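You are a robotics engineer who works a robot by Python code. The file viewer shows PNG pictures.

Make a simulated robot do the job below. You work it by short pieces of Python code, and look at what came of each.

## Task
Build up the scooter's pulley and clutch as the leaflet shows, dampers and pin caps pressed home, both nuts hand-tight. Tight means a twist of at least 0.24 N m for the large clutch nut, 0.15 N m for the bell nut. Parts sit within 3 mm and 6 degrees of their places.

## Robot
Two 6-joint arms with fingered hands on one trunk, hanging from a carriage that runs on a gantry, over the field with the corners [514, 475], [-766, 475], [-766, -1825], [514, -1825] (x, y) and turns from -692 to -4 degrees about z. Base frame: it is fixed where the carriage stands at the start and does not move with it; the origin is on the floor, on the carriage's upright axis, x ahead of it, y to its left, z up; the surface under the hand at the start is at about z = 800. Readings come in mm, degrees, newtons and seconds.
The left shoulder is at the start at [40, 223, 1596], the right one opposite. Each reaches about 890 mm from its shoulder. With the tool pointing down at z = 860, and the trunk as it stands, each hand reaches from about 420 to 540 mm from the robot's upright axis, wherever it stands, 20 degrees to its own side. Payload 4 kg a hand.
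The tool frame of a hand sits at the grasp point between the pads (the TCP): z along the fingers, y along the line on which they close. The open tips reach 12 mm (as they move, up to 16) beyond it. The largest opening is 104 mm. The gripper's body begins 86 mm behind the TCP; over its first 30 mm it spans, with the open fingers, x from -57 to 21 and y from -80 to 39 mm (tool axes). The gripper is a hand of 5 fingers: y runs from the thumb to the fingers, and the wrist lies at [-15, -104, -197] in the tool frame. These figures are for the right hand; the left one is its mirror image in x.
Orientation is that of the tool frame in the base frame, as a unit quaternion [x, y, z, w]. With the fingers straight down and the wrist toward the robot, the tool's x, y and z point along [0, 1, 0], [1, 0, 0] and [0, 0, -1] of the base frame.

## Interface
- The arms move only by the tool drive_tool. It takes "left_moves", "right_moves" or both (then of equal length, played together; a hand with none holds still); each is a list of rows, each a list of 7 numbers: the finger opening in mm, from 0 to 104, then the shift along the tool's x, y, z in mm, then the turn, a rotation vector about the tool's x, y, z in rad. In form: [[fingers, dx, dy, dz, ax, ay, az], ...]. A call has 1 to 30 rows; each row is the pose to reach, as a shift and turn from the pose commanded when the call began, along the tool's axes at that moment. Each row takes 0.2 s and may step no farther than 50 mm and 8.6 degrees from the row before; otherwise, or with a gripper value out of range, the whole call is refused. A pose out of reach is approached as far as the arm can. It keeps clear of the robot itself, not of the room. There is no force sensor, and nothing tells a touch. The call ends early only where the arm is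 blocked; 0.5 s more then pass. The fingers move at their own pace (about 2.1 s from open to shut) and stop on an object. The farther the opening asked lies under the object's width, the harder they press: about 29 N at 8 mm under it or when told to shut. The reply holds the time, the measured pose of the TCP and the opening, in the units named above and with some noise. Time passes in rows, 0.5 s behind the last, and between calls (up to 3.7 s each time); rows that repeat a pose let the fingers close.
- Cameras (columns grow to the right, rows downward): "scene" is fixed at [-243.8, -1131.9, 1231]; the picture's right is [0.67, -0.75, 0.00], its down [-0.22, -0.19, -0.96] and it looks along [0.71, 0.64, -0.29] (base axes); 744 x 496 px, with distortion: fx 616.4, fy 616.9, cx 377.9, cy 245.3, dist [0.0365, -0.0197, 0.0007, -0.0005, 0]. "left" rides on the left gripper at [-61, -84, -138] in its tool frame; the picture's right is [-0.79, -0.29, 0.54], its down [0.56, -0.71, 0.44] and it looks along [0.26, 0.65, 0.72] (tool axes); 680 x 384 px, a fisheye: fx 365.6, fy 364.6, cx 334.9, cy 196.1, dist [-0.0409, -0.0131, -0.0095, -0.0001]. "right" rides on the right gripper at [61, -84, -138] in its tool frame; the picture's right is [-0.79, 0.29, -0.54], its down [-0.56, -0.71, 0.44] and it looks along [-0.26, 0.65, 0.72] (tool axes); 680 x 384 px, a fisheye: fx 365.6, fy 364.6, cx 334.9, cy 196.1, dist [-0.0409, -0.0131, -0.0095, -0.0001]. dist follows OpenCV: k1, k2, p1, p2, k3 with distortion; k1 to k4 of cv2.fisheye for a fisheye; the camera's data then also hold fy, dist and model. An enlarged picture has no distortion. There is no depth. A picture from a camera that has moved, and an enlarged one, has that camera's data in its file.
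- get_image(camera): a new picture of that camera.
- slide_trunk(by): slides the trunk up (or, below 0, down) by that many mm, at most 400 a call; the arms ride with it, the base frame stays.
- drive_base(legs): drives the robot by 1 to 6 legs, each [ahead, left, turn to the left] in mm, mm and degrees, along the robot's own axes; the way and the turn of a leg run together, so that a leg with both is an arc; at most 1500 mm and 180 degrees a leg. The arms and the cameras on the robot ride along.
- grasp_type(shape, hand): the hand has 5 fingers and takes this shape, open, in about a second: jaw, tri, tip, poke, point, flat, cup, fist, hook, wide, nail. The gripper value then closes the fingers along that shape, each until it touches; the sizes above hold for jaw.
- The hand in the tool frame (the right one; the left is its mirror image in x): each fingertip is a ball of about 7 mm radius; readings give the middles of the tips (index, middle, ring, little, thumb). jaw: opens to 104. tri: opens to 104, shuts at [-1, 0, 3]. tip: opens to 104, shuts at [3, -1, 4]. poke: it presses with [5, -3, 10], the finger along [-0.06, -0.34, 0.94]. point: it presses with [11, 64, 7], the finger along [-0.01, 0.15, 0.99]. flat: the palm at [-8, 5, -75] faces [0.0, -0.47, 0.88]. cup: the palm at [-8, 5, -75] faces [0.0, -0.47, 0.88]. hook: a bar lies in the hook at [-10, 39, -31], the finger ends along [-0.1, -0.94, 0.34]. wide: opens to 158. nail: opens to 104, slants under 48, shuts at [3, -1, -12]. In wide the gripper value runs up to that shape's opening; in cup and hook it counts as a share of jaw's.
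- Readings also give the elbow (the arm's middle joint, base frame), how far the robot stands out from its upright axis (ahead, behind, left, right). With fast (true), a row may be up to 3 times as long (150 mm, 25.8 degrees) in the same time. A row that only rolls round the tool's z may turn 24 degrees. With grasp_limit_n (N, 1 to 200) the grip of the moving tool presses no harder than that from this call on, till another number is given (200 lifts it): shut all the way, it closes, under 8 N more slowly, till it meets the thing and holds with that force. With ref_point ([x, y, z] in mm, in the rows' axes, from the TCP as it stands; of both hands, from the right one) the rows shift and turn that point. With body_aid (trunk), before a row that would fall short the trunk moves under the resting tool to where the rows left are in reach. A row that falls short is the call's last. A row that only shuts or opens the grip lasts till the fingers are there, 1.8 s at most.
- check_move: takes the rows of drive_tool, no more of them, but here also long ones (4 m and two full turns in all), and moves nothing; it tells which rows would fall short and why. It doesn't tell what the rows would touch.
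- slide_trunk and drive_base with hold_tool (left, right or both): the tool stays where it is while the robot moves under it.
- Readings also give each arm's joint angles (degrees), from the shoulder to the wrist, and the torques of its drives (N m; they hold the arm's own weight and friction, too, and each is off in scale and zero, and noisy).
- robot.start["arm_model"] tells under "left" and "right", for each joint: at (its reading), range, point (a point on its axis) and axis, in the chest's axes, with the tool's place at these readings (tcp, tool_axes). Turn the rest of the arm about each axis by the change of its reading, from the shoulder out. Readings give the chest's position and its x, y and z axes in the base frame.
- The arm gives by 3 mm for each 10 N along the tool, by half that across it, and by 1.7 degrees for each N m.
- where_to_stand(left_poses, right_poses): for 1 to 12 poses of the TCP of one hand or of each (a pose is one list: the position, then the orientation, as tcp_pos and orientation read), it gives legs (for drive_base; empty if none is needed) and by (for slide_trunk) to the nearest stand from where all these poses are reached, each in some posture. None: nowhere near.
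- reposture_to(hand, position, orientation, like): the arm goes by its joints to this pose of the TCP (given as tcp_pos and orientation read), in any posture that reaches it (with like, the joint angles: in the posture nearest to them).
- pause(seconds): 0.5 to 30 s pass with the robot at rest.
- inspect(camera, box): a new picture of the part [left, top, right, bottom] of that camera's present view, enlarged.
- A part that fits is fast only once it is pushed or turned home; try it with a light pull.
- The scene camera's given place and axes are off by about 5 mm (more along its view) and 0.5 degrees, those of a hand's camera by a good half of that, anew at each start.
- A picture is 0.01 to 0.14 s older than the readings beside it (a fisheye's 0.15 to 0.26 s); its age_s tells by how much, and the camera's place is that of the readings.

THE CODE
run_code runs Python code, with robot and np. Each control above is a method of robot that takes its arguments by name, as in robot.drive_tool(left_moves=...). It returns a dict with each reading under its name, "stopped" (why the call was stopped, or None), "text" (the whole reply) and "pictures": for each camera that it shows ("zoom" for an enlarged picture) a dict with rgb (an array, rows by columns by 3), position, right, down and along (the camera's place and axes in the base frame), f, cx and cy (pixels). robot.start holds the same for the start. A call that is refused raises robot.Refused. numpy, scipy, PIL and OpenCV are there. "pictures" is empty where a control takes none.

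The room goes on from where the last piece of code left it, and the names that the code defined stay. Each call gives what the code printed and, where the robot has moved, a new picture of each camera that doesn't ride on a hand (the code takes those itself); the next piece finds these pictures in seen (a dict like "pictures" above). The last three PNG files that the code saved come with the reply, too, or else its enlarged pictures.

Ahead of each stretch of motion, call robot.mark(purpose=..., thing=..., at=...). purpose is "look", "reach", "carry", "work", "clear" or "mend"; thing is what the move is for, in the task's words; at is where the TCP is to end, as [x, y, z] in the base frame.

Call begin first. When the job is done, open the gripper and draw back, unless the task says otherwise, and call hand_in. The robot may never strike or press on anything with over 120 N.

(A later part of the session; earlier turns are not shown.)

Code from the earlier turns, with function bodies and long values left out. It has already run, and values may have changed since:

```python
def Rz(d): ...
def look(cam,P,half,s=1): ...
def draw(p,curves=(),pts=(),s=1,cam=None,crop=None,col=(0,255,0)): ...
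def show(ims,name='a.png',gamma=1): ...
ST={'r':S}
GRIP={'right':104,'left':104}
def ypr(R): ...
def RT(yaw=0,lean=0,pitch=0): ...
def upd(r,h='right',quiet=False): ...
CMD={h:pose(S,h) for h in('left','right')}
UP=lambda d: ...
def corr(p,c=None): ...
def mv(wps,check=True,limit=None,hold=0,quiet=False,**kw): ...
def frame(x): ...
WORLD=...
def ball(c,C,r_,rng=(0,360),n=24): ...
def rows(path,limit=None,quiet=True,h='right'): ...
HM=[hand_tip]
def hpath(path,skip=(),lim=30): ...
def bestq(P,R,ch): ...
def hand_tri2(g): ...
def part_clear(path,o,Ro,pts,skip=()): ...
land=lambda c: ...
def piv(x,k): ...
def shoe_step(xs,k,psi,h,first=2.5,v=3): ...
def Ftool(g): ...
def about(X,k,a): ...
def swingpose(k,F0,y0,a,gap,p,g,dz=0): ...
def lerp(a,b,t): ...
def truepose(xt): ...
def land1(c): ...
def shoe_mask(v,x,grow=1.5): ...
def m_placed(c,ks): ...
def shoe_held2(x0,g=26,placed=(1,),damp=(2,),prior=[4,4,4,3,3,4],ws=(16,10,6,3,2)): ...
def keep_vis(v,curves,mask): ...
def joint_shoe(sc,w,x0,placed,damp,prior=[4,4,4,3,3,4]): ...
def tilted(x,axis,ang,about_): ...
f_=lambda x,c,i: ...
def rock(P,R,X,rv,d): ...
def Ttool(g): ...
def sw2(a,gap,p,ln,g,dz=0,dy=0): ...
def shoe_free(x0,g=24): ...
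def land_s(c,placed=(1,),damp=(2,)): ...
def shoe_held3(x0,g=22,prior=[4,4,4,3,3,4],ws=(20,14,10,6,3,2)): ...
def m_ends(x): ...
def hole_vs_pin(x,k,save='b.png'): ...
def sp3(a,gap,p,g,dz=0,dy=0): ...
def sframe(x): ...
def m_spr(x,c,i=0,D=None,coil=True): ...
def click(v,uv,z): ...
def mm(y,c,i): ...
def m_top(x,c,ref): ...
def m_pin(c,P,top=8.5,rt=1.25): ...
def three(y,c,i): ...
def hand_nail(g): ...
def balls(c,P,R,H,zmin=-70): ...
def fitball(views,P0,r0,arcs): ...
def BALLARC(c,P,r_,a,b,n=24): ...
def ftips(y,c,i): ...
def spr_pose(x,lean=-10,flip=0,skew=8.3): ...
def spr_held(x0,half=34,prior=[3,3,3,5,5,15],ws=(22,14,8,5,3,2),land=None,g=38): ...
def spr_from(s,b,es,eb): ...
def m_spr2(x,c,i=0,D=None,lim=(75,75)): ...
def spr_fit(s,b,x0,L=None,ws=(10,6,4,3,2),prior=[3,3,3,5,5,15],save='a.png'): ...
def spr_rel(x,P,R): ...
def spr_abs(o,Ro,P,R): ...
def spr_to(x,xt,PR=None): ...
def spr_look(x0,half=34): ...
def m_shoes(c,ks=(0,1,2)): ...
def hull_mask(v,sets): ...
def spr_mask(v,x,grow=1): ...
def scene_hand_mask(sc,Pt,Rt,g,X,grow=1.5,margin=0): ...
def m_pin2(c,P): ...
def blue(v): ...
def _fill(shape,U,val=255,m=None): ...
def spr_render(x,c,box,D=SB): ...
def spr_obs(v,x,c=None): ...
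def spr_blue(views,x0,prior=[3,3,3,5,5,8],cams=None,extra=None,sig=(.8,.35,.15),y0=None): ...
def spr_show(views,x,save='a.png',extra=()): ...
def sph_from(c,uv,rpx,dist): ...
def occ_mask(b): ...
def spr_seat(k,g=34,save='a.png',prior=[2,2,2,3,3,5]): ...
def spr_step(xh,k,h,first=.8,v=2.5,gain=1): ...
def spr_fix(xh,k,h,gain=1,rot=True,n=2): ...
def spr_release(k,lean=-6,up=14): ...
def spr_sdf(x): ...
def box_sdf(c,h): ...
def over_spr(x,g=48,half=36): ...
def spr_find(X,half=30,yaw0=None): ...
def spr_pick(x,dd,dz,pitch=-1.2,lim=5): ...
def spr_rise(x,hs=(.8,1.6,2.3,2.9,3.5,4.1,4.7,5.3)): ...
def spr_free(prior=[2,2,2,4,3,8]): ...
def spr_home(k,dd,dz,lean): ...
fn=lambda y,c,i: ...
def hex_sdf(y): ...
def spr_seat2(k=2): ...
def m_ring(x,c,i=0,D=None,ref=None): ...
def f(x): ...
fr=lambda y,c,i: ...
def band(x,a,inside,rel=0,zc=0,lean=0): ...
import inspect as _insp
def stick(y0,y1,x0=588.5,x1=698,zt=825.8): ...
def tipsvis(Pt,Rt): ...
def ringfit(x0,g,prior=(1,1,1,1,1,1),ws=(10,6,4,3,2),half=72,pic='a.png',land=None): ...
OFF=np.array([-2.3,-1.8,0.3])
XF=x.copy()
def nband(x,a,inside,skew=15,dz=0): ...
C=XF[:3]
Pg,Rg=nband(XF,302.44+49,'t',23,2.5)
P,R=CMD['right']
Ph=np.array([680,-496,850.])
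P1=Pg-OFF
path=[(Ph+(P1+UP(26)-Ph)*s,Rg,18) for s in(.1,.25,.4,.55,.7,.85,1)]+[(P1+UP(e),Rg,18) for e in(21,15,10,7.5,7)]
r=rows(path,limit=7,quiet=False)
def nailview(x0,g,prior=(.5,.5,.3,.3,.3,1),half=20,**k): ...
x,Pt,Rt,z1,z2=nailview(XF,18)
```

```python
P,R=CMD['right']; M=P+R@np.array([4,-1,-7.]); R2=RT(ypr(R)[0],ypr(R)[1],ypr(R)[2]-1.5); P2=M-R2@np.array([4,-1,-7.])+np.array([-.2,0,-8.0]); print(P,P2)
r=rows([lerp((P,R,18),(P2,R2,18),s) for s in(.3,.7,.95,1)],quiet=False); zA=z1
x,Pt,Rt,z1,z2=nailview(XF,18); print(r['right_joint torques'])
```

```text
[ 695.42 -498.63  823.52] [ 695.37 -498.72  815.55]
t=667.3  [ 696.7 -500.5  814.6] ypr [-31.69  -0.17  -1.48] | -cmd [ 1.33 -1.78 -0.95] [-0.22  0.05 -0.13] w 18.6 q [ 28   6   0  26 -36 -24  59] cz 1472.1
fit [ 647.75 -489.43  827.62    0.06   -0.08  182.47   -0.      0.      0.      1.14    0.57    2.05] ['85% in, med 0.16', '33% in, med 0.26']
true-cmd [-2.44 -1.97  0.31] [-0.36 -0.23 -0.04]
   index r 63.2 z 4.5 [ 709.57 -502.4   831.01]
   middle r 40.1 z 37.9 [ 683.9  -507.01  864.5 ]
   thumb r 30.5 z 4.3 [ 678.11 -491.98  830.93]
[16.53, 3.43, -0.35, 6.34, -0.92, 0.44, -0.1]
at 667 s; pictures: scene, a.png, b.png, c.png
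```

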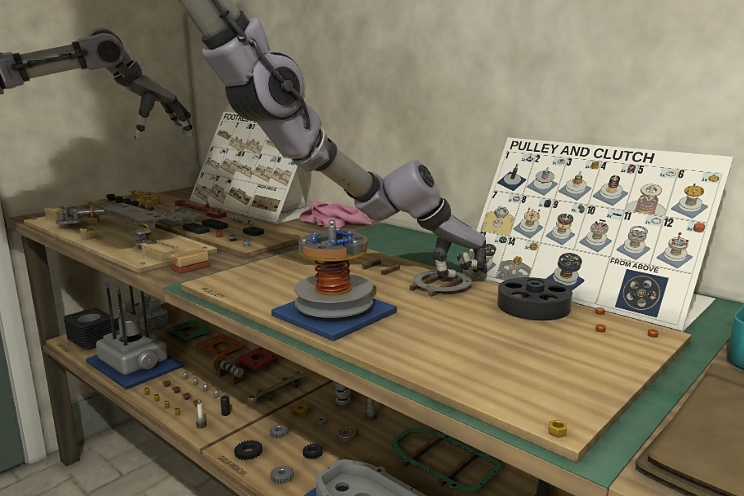

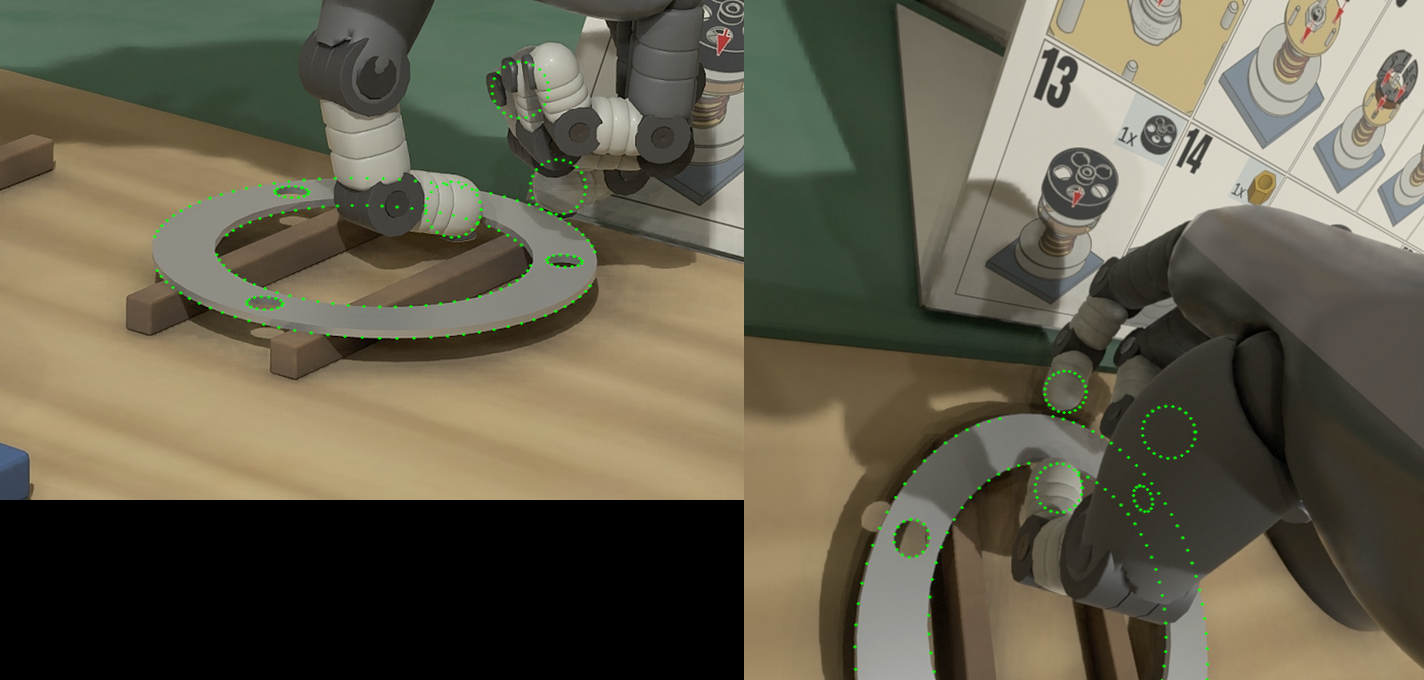

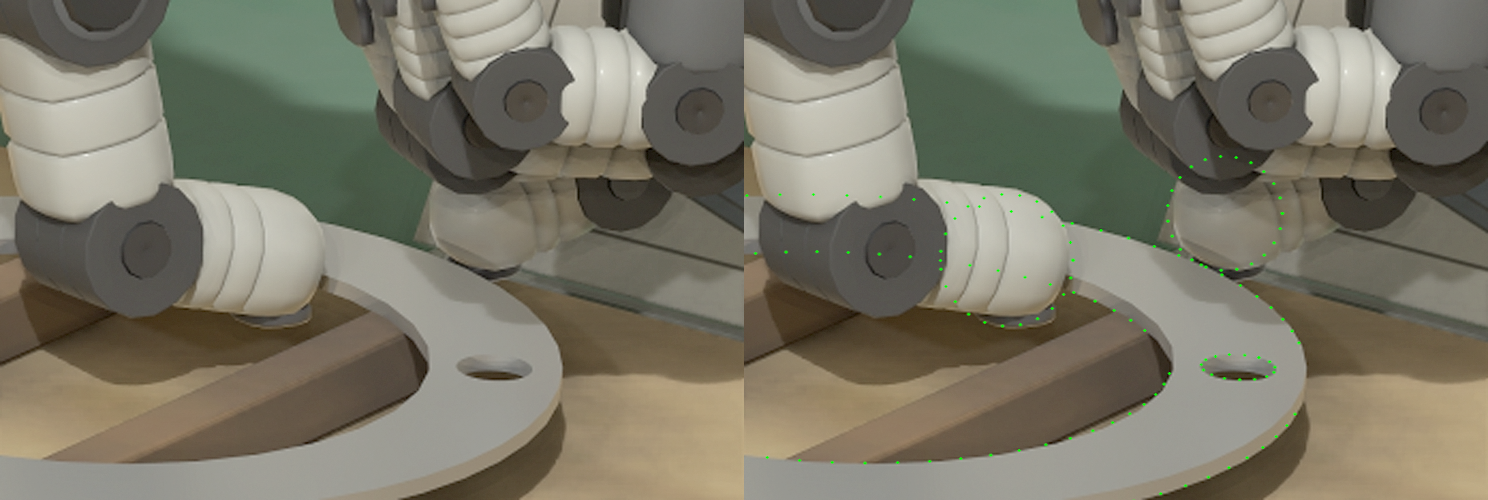

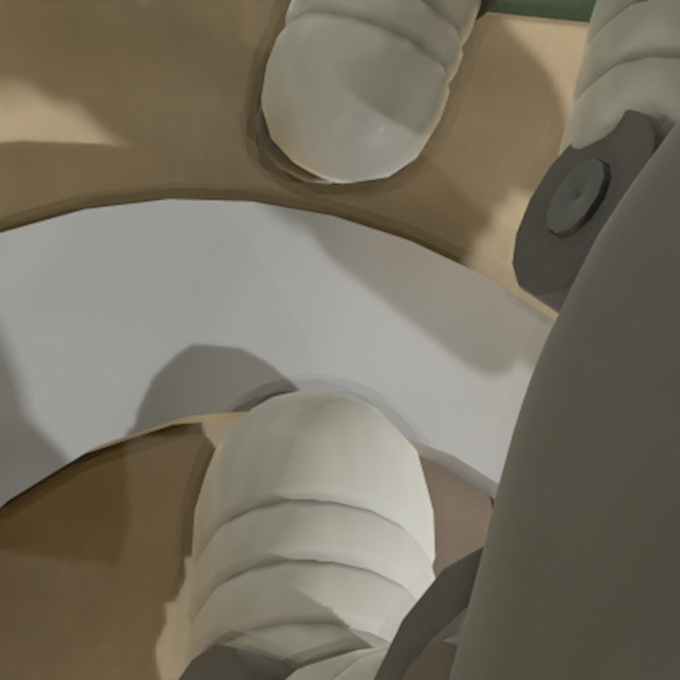

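```python
P,R=CMD['right']; zB=z1; Pc=P+UP(.6)
r=rows([(Pc,R,0)]*5,limit=7,quiet=False); print(np.array(r['right_fingertips'])[[0,4]],r['right_joint torques'])
x,Pt,Rt,z1,z2=nailview(XF,8,prior=(2,2,1,2,2,3))
```

```text
t=669.2  [ 696.5 -500.6  816.2] ypr [-31.69  -0.17  -1.48] | -cmd [ 1.13 -1.88  0.05] [-0.22  0.05 -0.13] w 10.3 q [ 28   6   0  26 -35 -24  59] cz 1472.1
[[  7.8   9.7 -12. ]
 [  0.1 -14.1 -14.1]] [14.55, 2.77, -0.16, 5.83, -0.67, 0.19, -0.15]
fit [ 648.27 -489.73  827.51    0.27    0.02  182.     -0.      0.     -0.      1.9     0.63    1.92] ['84% in, med 0.18', '31% in, med 0.28']
true-cmd [-1.83 -2.54  1.12] [-0.32 -0.26 -0.1 ]
   index r 58.1 z 5.4 [ 705.61 -499.51  831.69]
   middle r 39.5 z 48.9 [ 684.06 -506.99  875.29]
   thumb r 33.2 z 6.8 [ 681.3  -493.45  833.19]
at 669 s; pictures: scene, a.png, b.png, c.png
```

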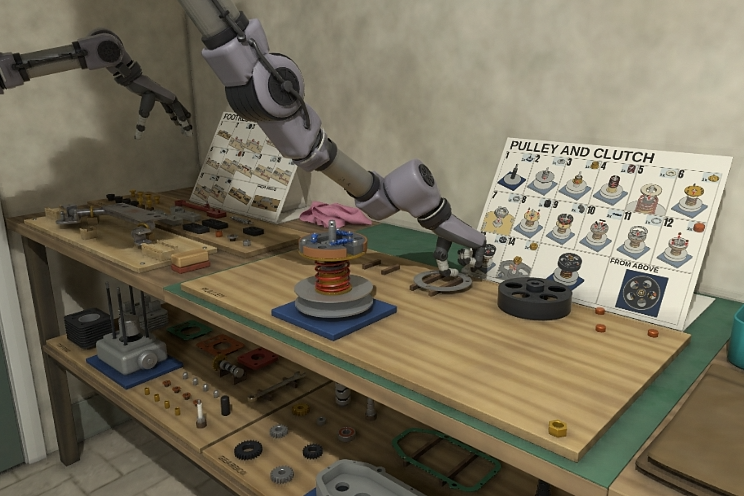

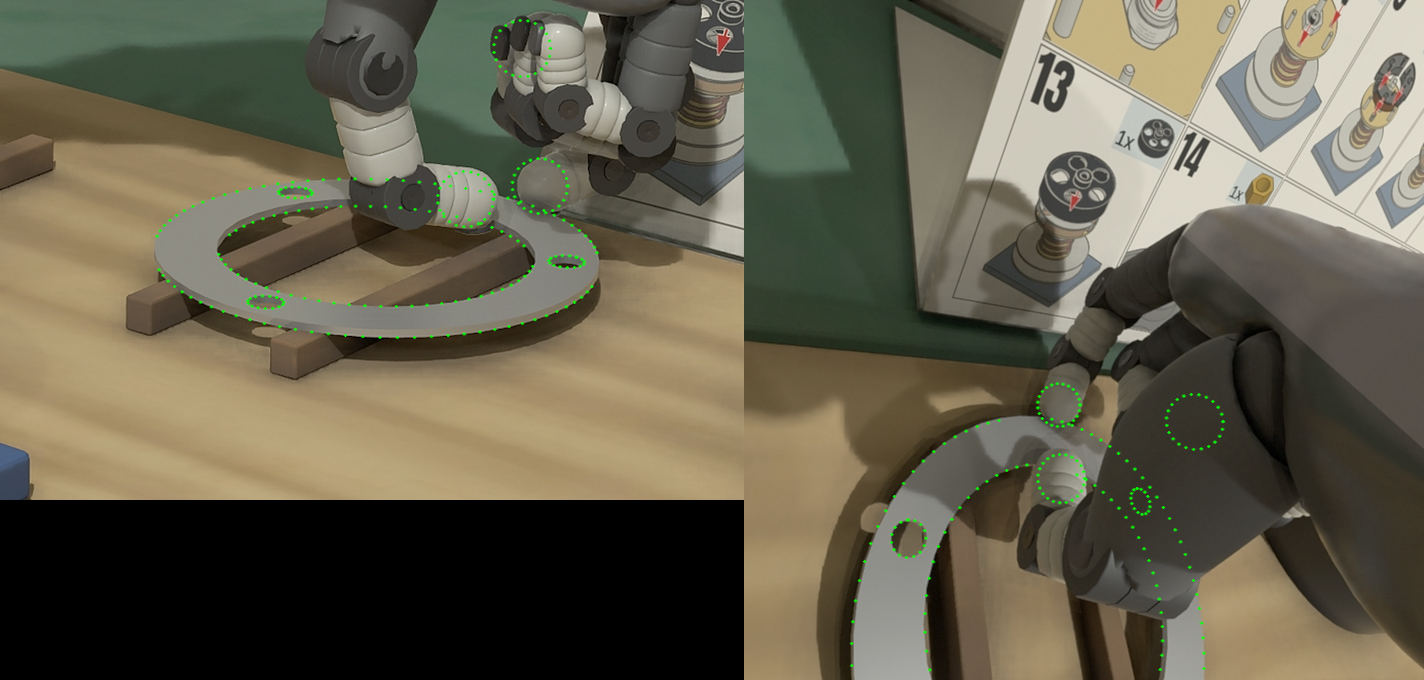

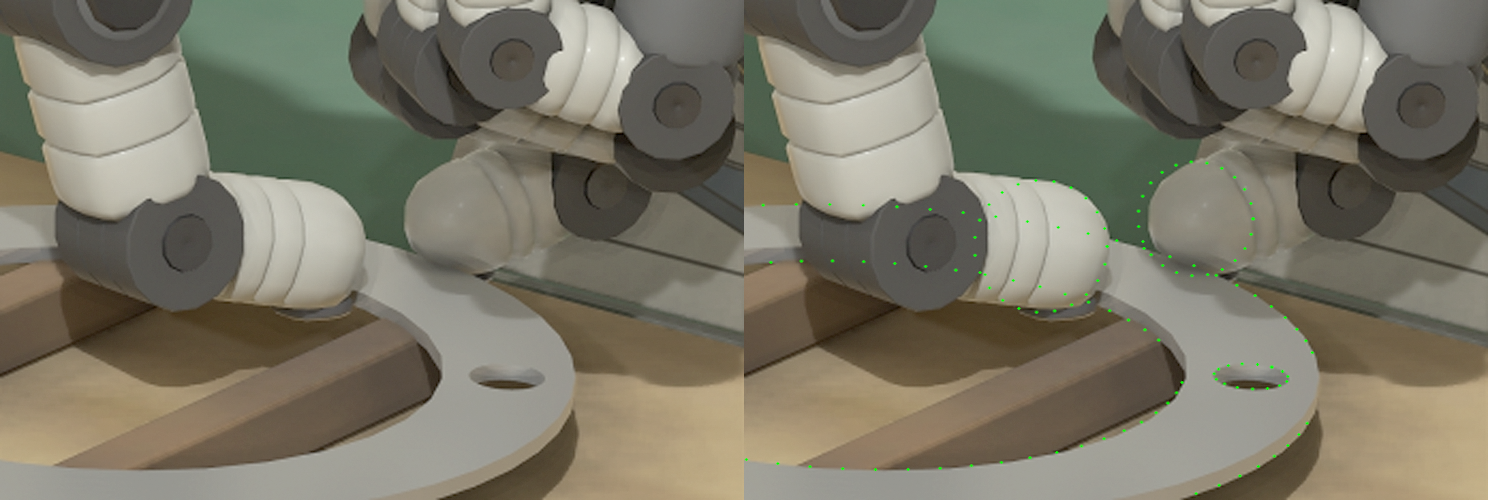

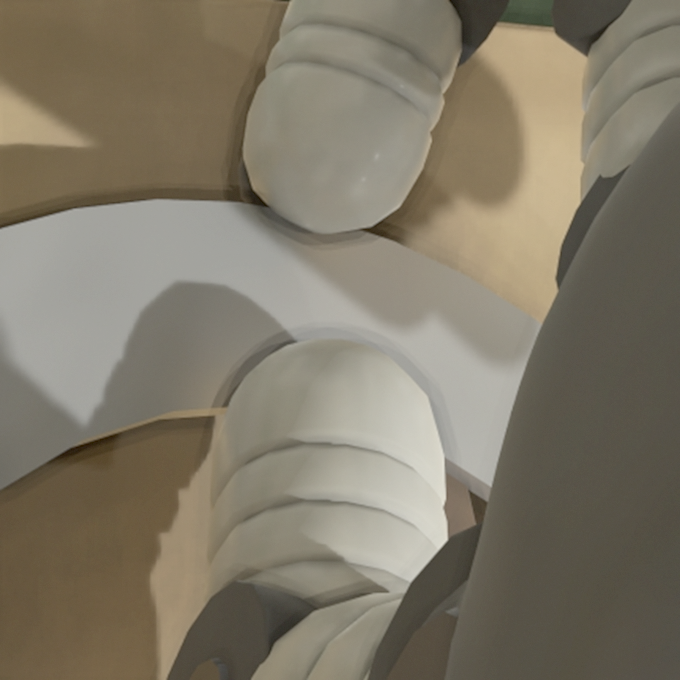

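```python
P,R=CMD['right']; zC=z1; Pc=P+UP(-1.2)
r=rows([(Pc,R,0)]*4,limit=12,quiet=False); print(np.array(r['right_fingertips'])[[0,4]],r['right_joint torques'])
x,Pt,Rt,z1,z2=nailview(x,7,prior=(2,2,1,2,2,3)); show([zC,z1],'b.png',.6)
```

```text
t=670.2  [ 696.8 -500.6  815.7] ypr [-31.69  -0.17  -1.48] | -cmd [ 1.43 -1.88  0.75] [-0.22  0.05 -0.13] w 10.9 q [ 28   6   0  26 -35 -24  59] cz 1472.1
[[  7.8   9.7 -12. ]
 [  0.1 -14.1 -14.1]] [13.79, 2.19, -0.1, 4.85, -0.42, 0.14, -0.14]
fit [ 648.43 -489.66  827.44    0.29    0.02  182.02   -0.      0.     -0.      1.87    0.64    1.79] ['83% in, med 0.16', '32% in, med 0.28']
true-cmd [-1.45 -2.49  1.86] [-0.36 -0.22 -0.12]
   index r 58.4 z 5.1 [ 705.98 -499.48  831.24]
   middle r 39.7 z 45.4 [ 684.48 -506.8   871.62]
   thumb r 33.4 z 6.5 [ 681.67 -493.4   832.73]
at 670 s; pictures: scene, a.png, c.png, b.png
```

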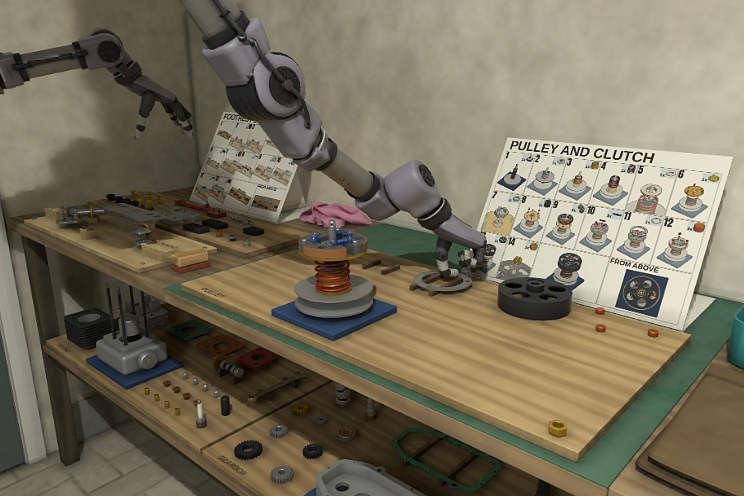

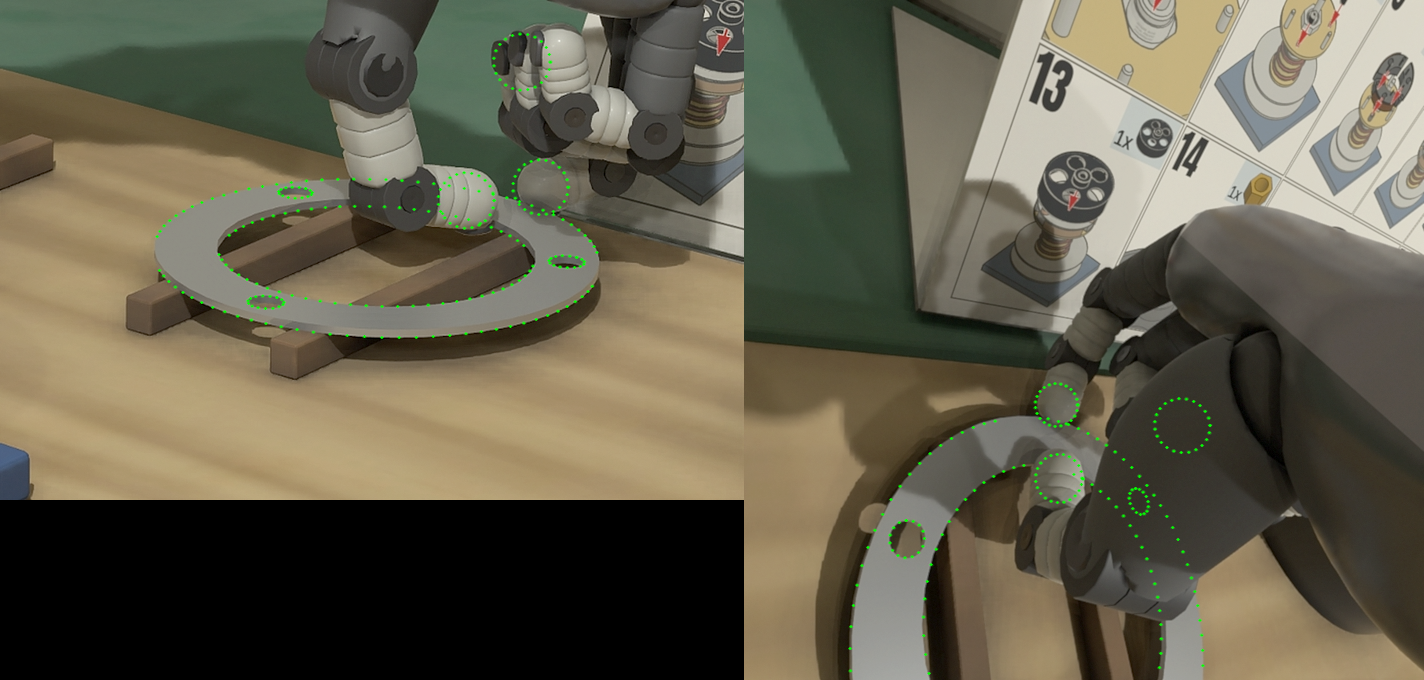

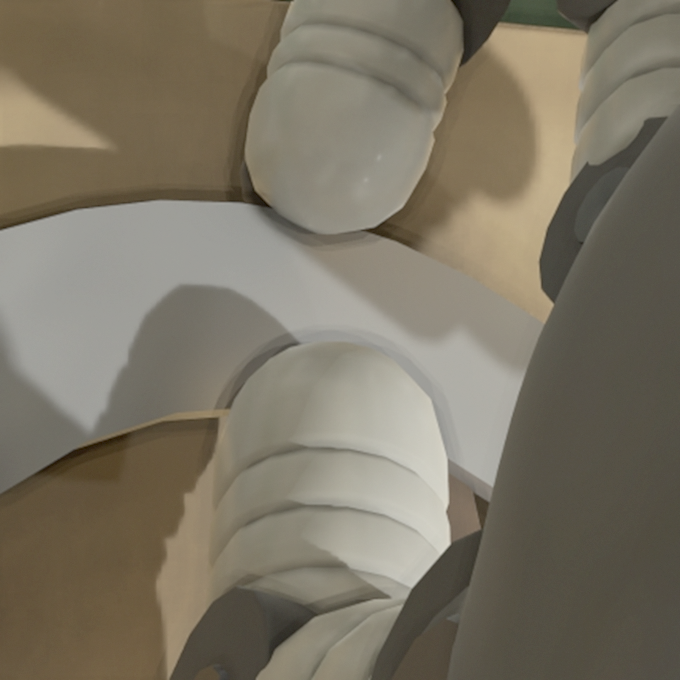

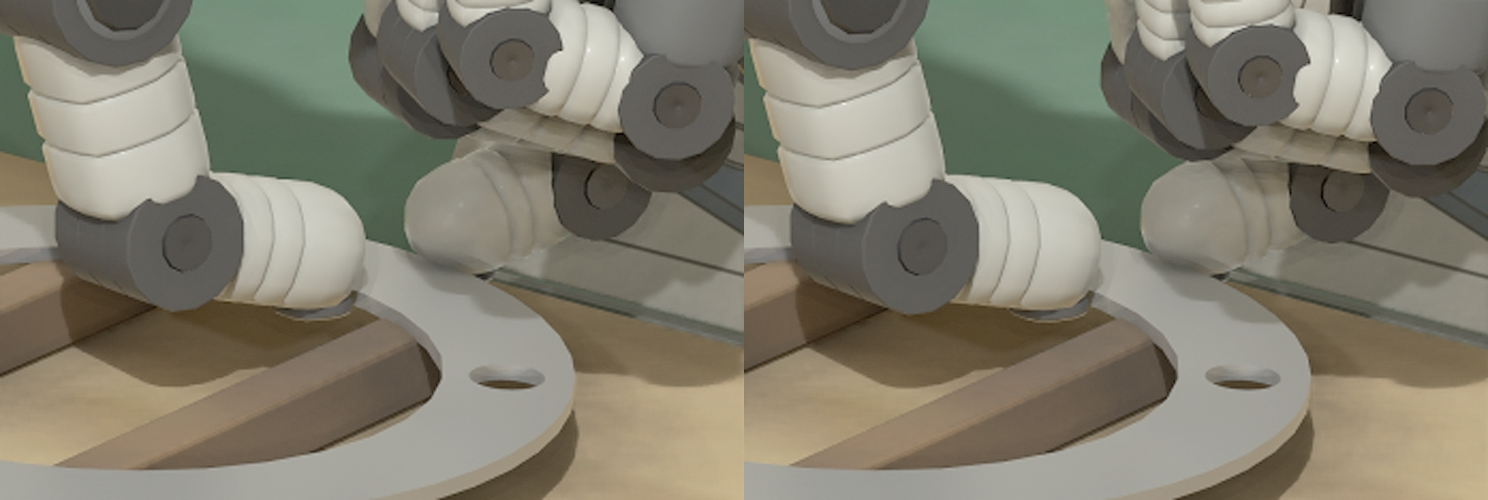

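```python
XF=x.copy(); P,R=CMD['right']; zD=z1
robot.mark(purpose='carry',thing='retainer ring',at=[455.,-463.,946.])
r=rows([(P+UP(e),R,0) for e in(1.5,4,7,10,12.5,13)],quiet=False); print(np.array(r['right_fingertips'])[[0,4]],r['right_joint torques'])
sc=look('scene',XF[:3]+UP(6),62); z1=look('scene',[693,-497,840],20); show([sc,z1],'a.png',.65)
```

```text
t=671.7  [ 695.8 -499.5  828.5] ypr [-31.69  -0.17  -1.48] | -cmd [ 0.43 -0.78  0.55] [-0.22  0.05 -0.13] w 9.0 q [ 25   5   0  34 -30 -28  53] cz 1472.1
[[  7.4   9.4 -12.6]
 [  0.2 -14.  -13.5]] [16.62, 3.03, -0.1, 7.37, -1.05, 0.42, -0.14]
at 672 s; pictures: scene, a.png
```

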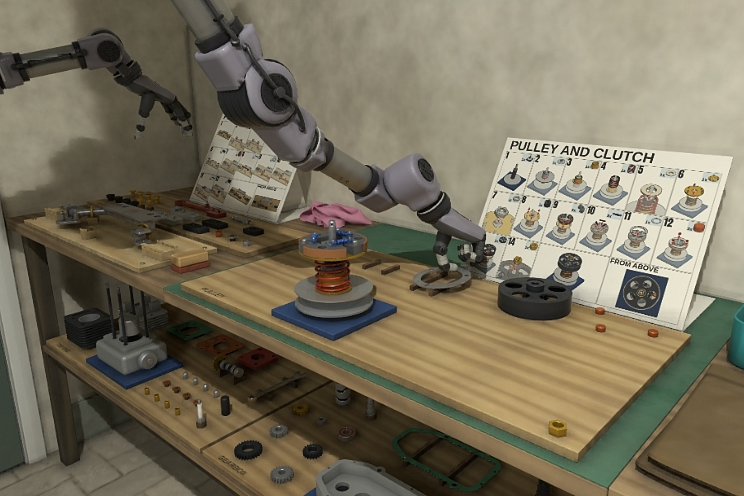

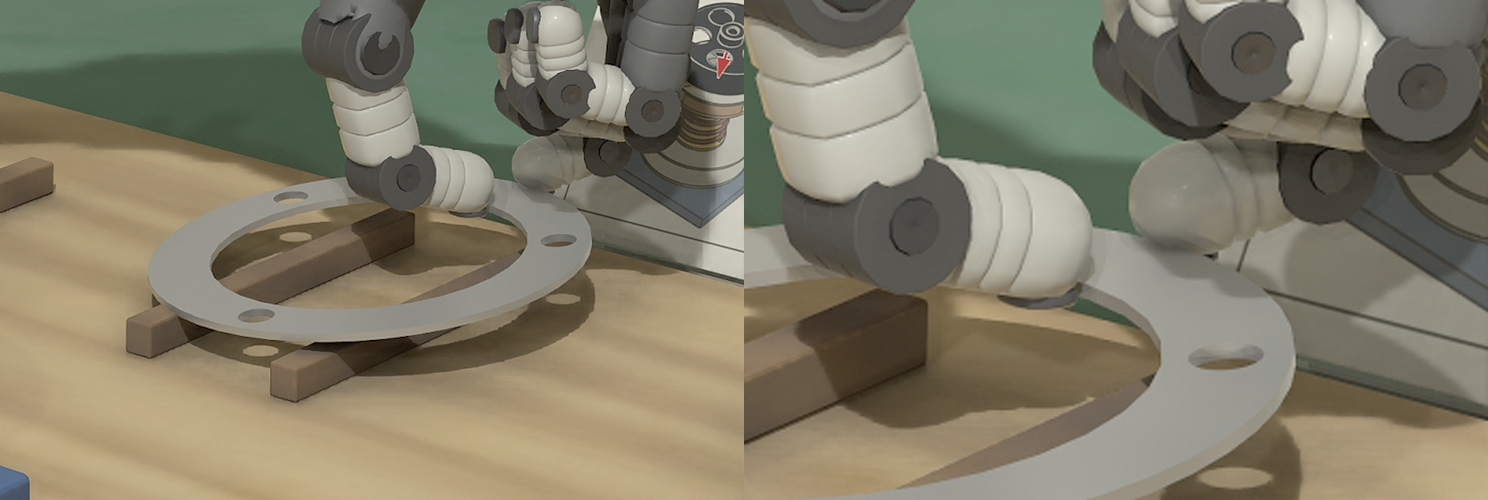

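```python
def ringinfo(x):
    C,A,pt=frame(x); Z=np.array([pt(54.8,t,-2) for t in range(0,360,5)]); k=Z[:,2].argmin()
    print('tilt %.1f low side %.0f lowest %.1f'%(np.degrees(np.arccos(A[2])),np.degrees(np.arctan2(A[1],A[0]))%360,Z[k,2]),'holes (bottom):',[np.round(pt(47.04,120*j,-2),1) for j in range(3)])
x0=np.array([648,-489.3,834,-6,1,182.])
x,Pt,Rt,z1,z2=nailview(x0,7,prior=(3,3,4,5,5,3),ws=(24,16,10,6,4,3,2)); ringinfo(x)
```

```text
fit [ 647.99 -487.42  833.34   -4.86    4.77  181.02   -0.      0.     -0.      1.6     1.19    1.09] ['84% in, med 0.17', '34% in, med 0.25']
true-cmd [-1.8  -1.24 -0.32] [-0.39 -0.28 -0.09]
   index r 58.9 z 4.5 [ 705.17 -498.4   842.64]
   middle r 45.8 z 45.2 [ 684.19 -505.51  882.46]
   thumb r 34.6 z 7.3 [ 681.49 -492.11  842.96]
tilt 6.8 low side 136 lowest 824.9 holes (bottom): [array([ 601.3, -488.8,  827.5]), array([ 672.3, -527.6,  836.7]), array([ 670.9, -446.4,  829.9])]
at 672 s; pictures: a.png, b.png, c.png
```

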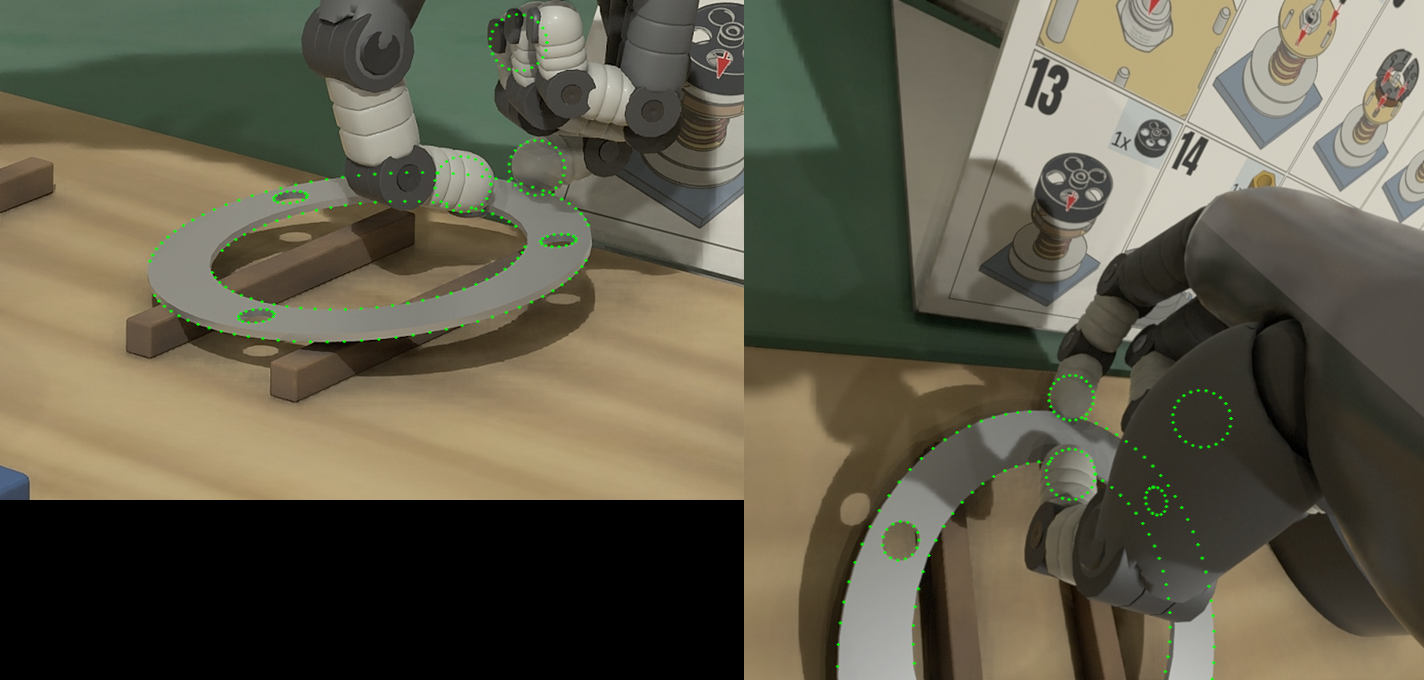

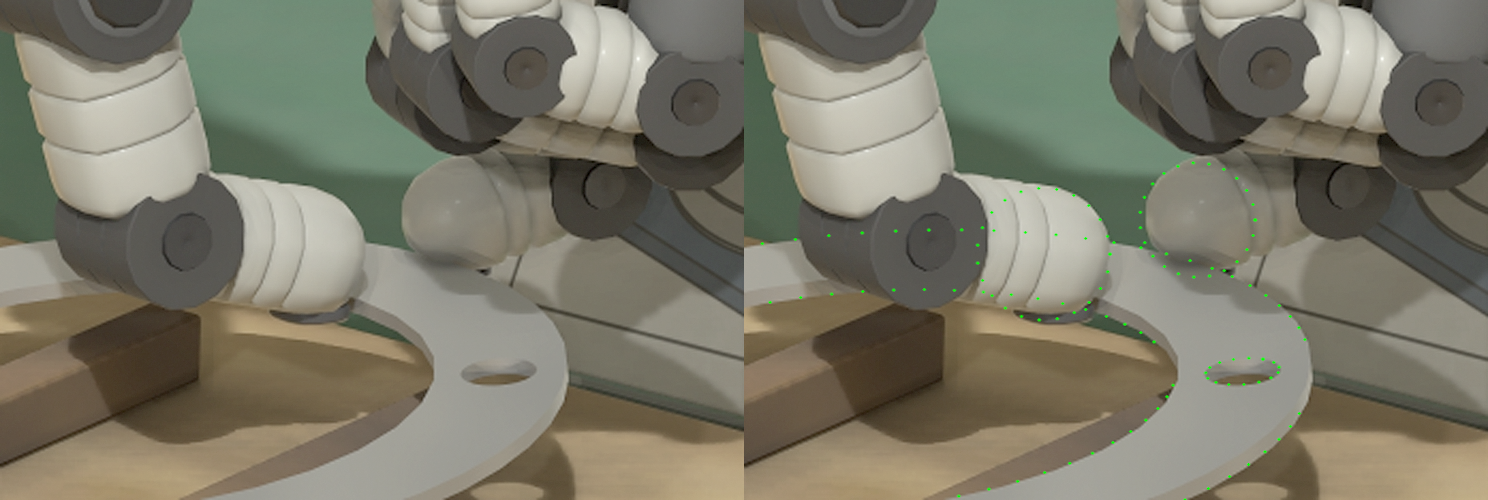

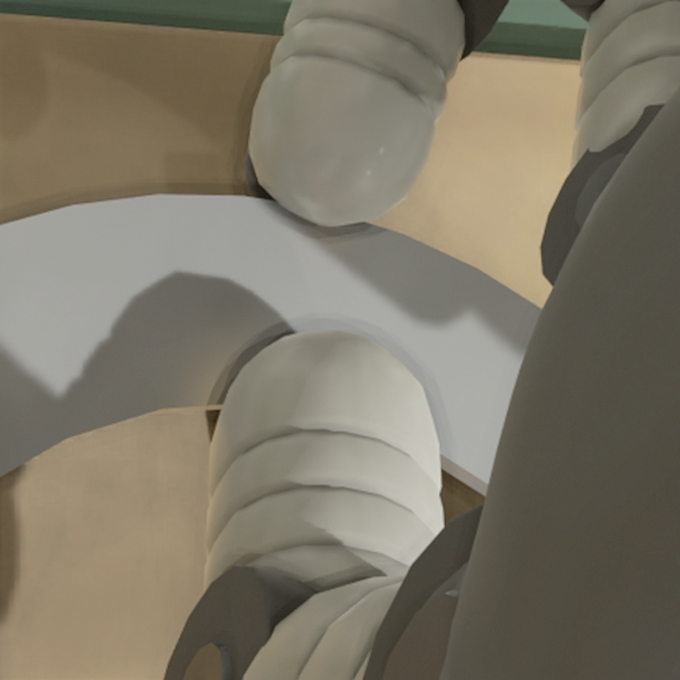

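```python
XA=x.copy(); P,R=CMD['right']
r=rows([(P+UP(e),R,0) for e in(1.5,4,7,10,11.7,12)],quiet=False); print(np.array(r['right_fingertips'])[[0,4]],r['right_joint torques'])
x0=XA+np.array([0,0,9,-2,2,0])
x,Pt,Rt,z1,z2=nailview(x0,7,prior=(3,3,4,5,5,3),ws=(28,20,14,10,6,4,3,2)); ringinfo(x)
```

```text
t=673.4  [ 695.7 -498.8  840.7] ypr [-31.69  -0.17  -1.48] | -cmd [ 0.33 -0.08  0.75] [-0.22  0.05 -0.13] w 1.6 q [ 23   5   0  40 -26 -32  49] cz 1472.1
[[  5.8   4.7 -11.3]
 [  1.3  -8.  -14.4]] [16.59, 3.48, -0.23, 6.93, -1.13, 0.54, -0.08]
fit [ 644.3  -485.59  839.22  -11.3     6.87  180.71   -0.      0.      0.      1.34    0.67    1.97] ['92% in, med 0.21', '36% in, med 0.25']
true-cmd [-2.13 -0.57 -0.25] [-0.33 -0.19 -0.02]
   index r 58.5 z 2.7 [ 700.03 -496.64  853.3 ]
   middle r 56.9 z 48.1 [ 684.78 -505.04  897.84]
   thumb r 45.9 z 8.3 [ 686.81 -493.71  856.09]
tilt 13.0 low side 149 lowest 825.0 holes (bottom): [array([ 598.5, -487.5,  828.4]), array([ 668.3, -525.4,  846.7]), array([ 667.3, -444.6,  836.8])]
at 673 s; pictures: scene, a.png, b.png, c.png
```

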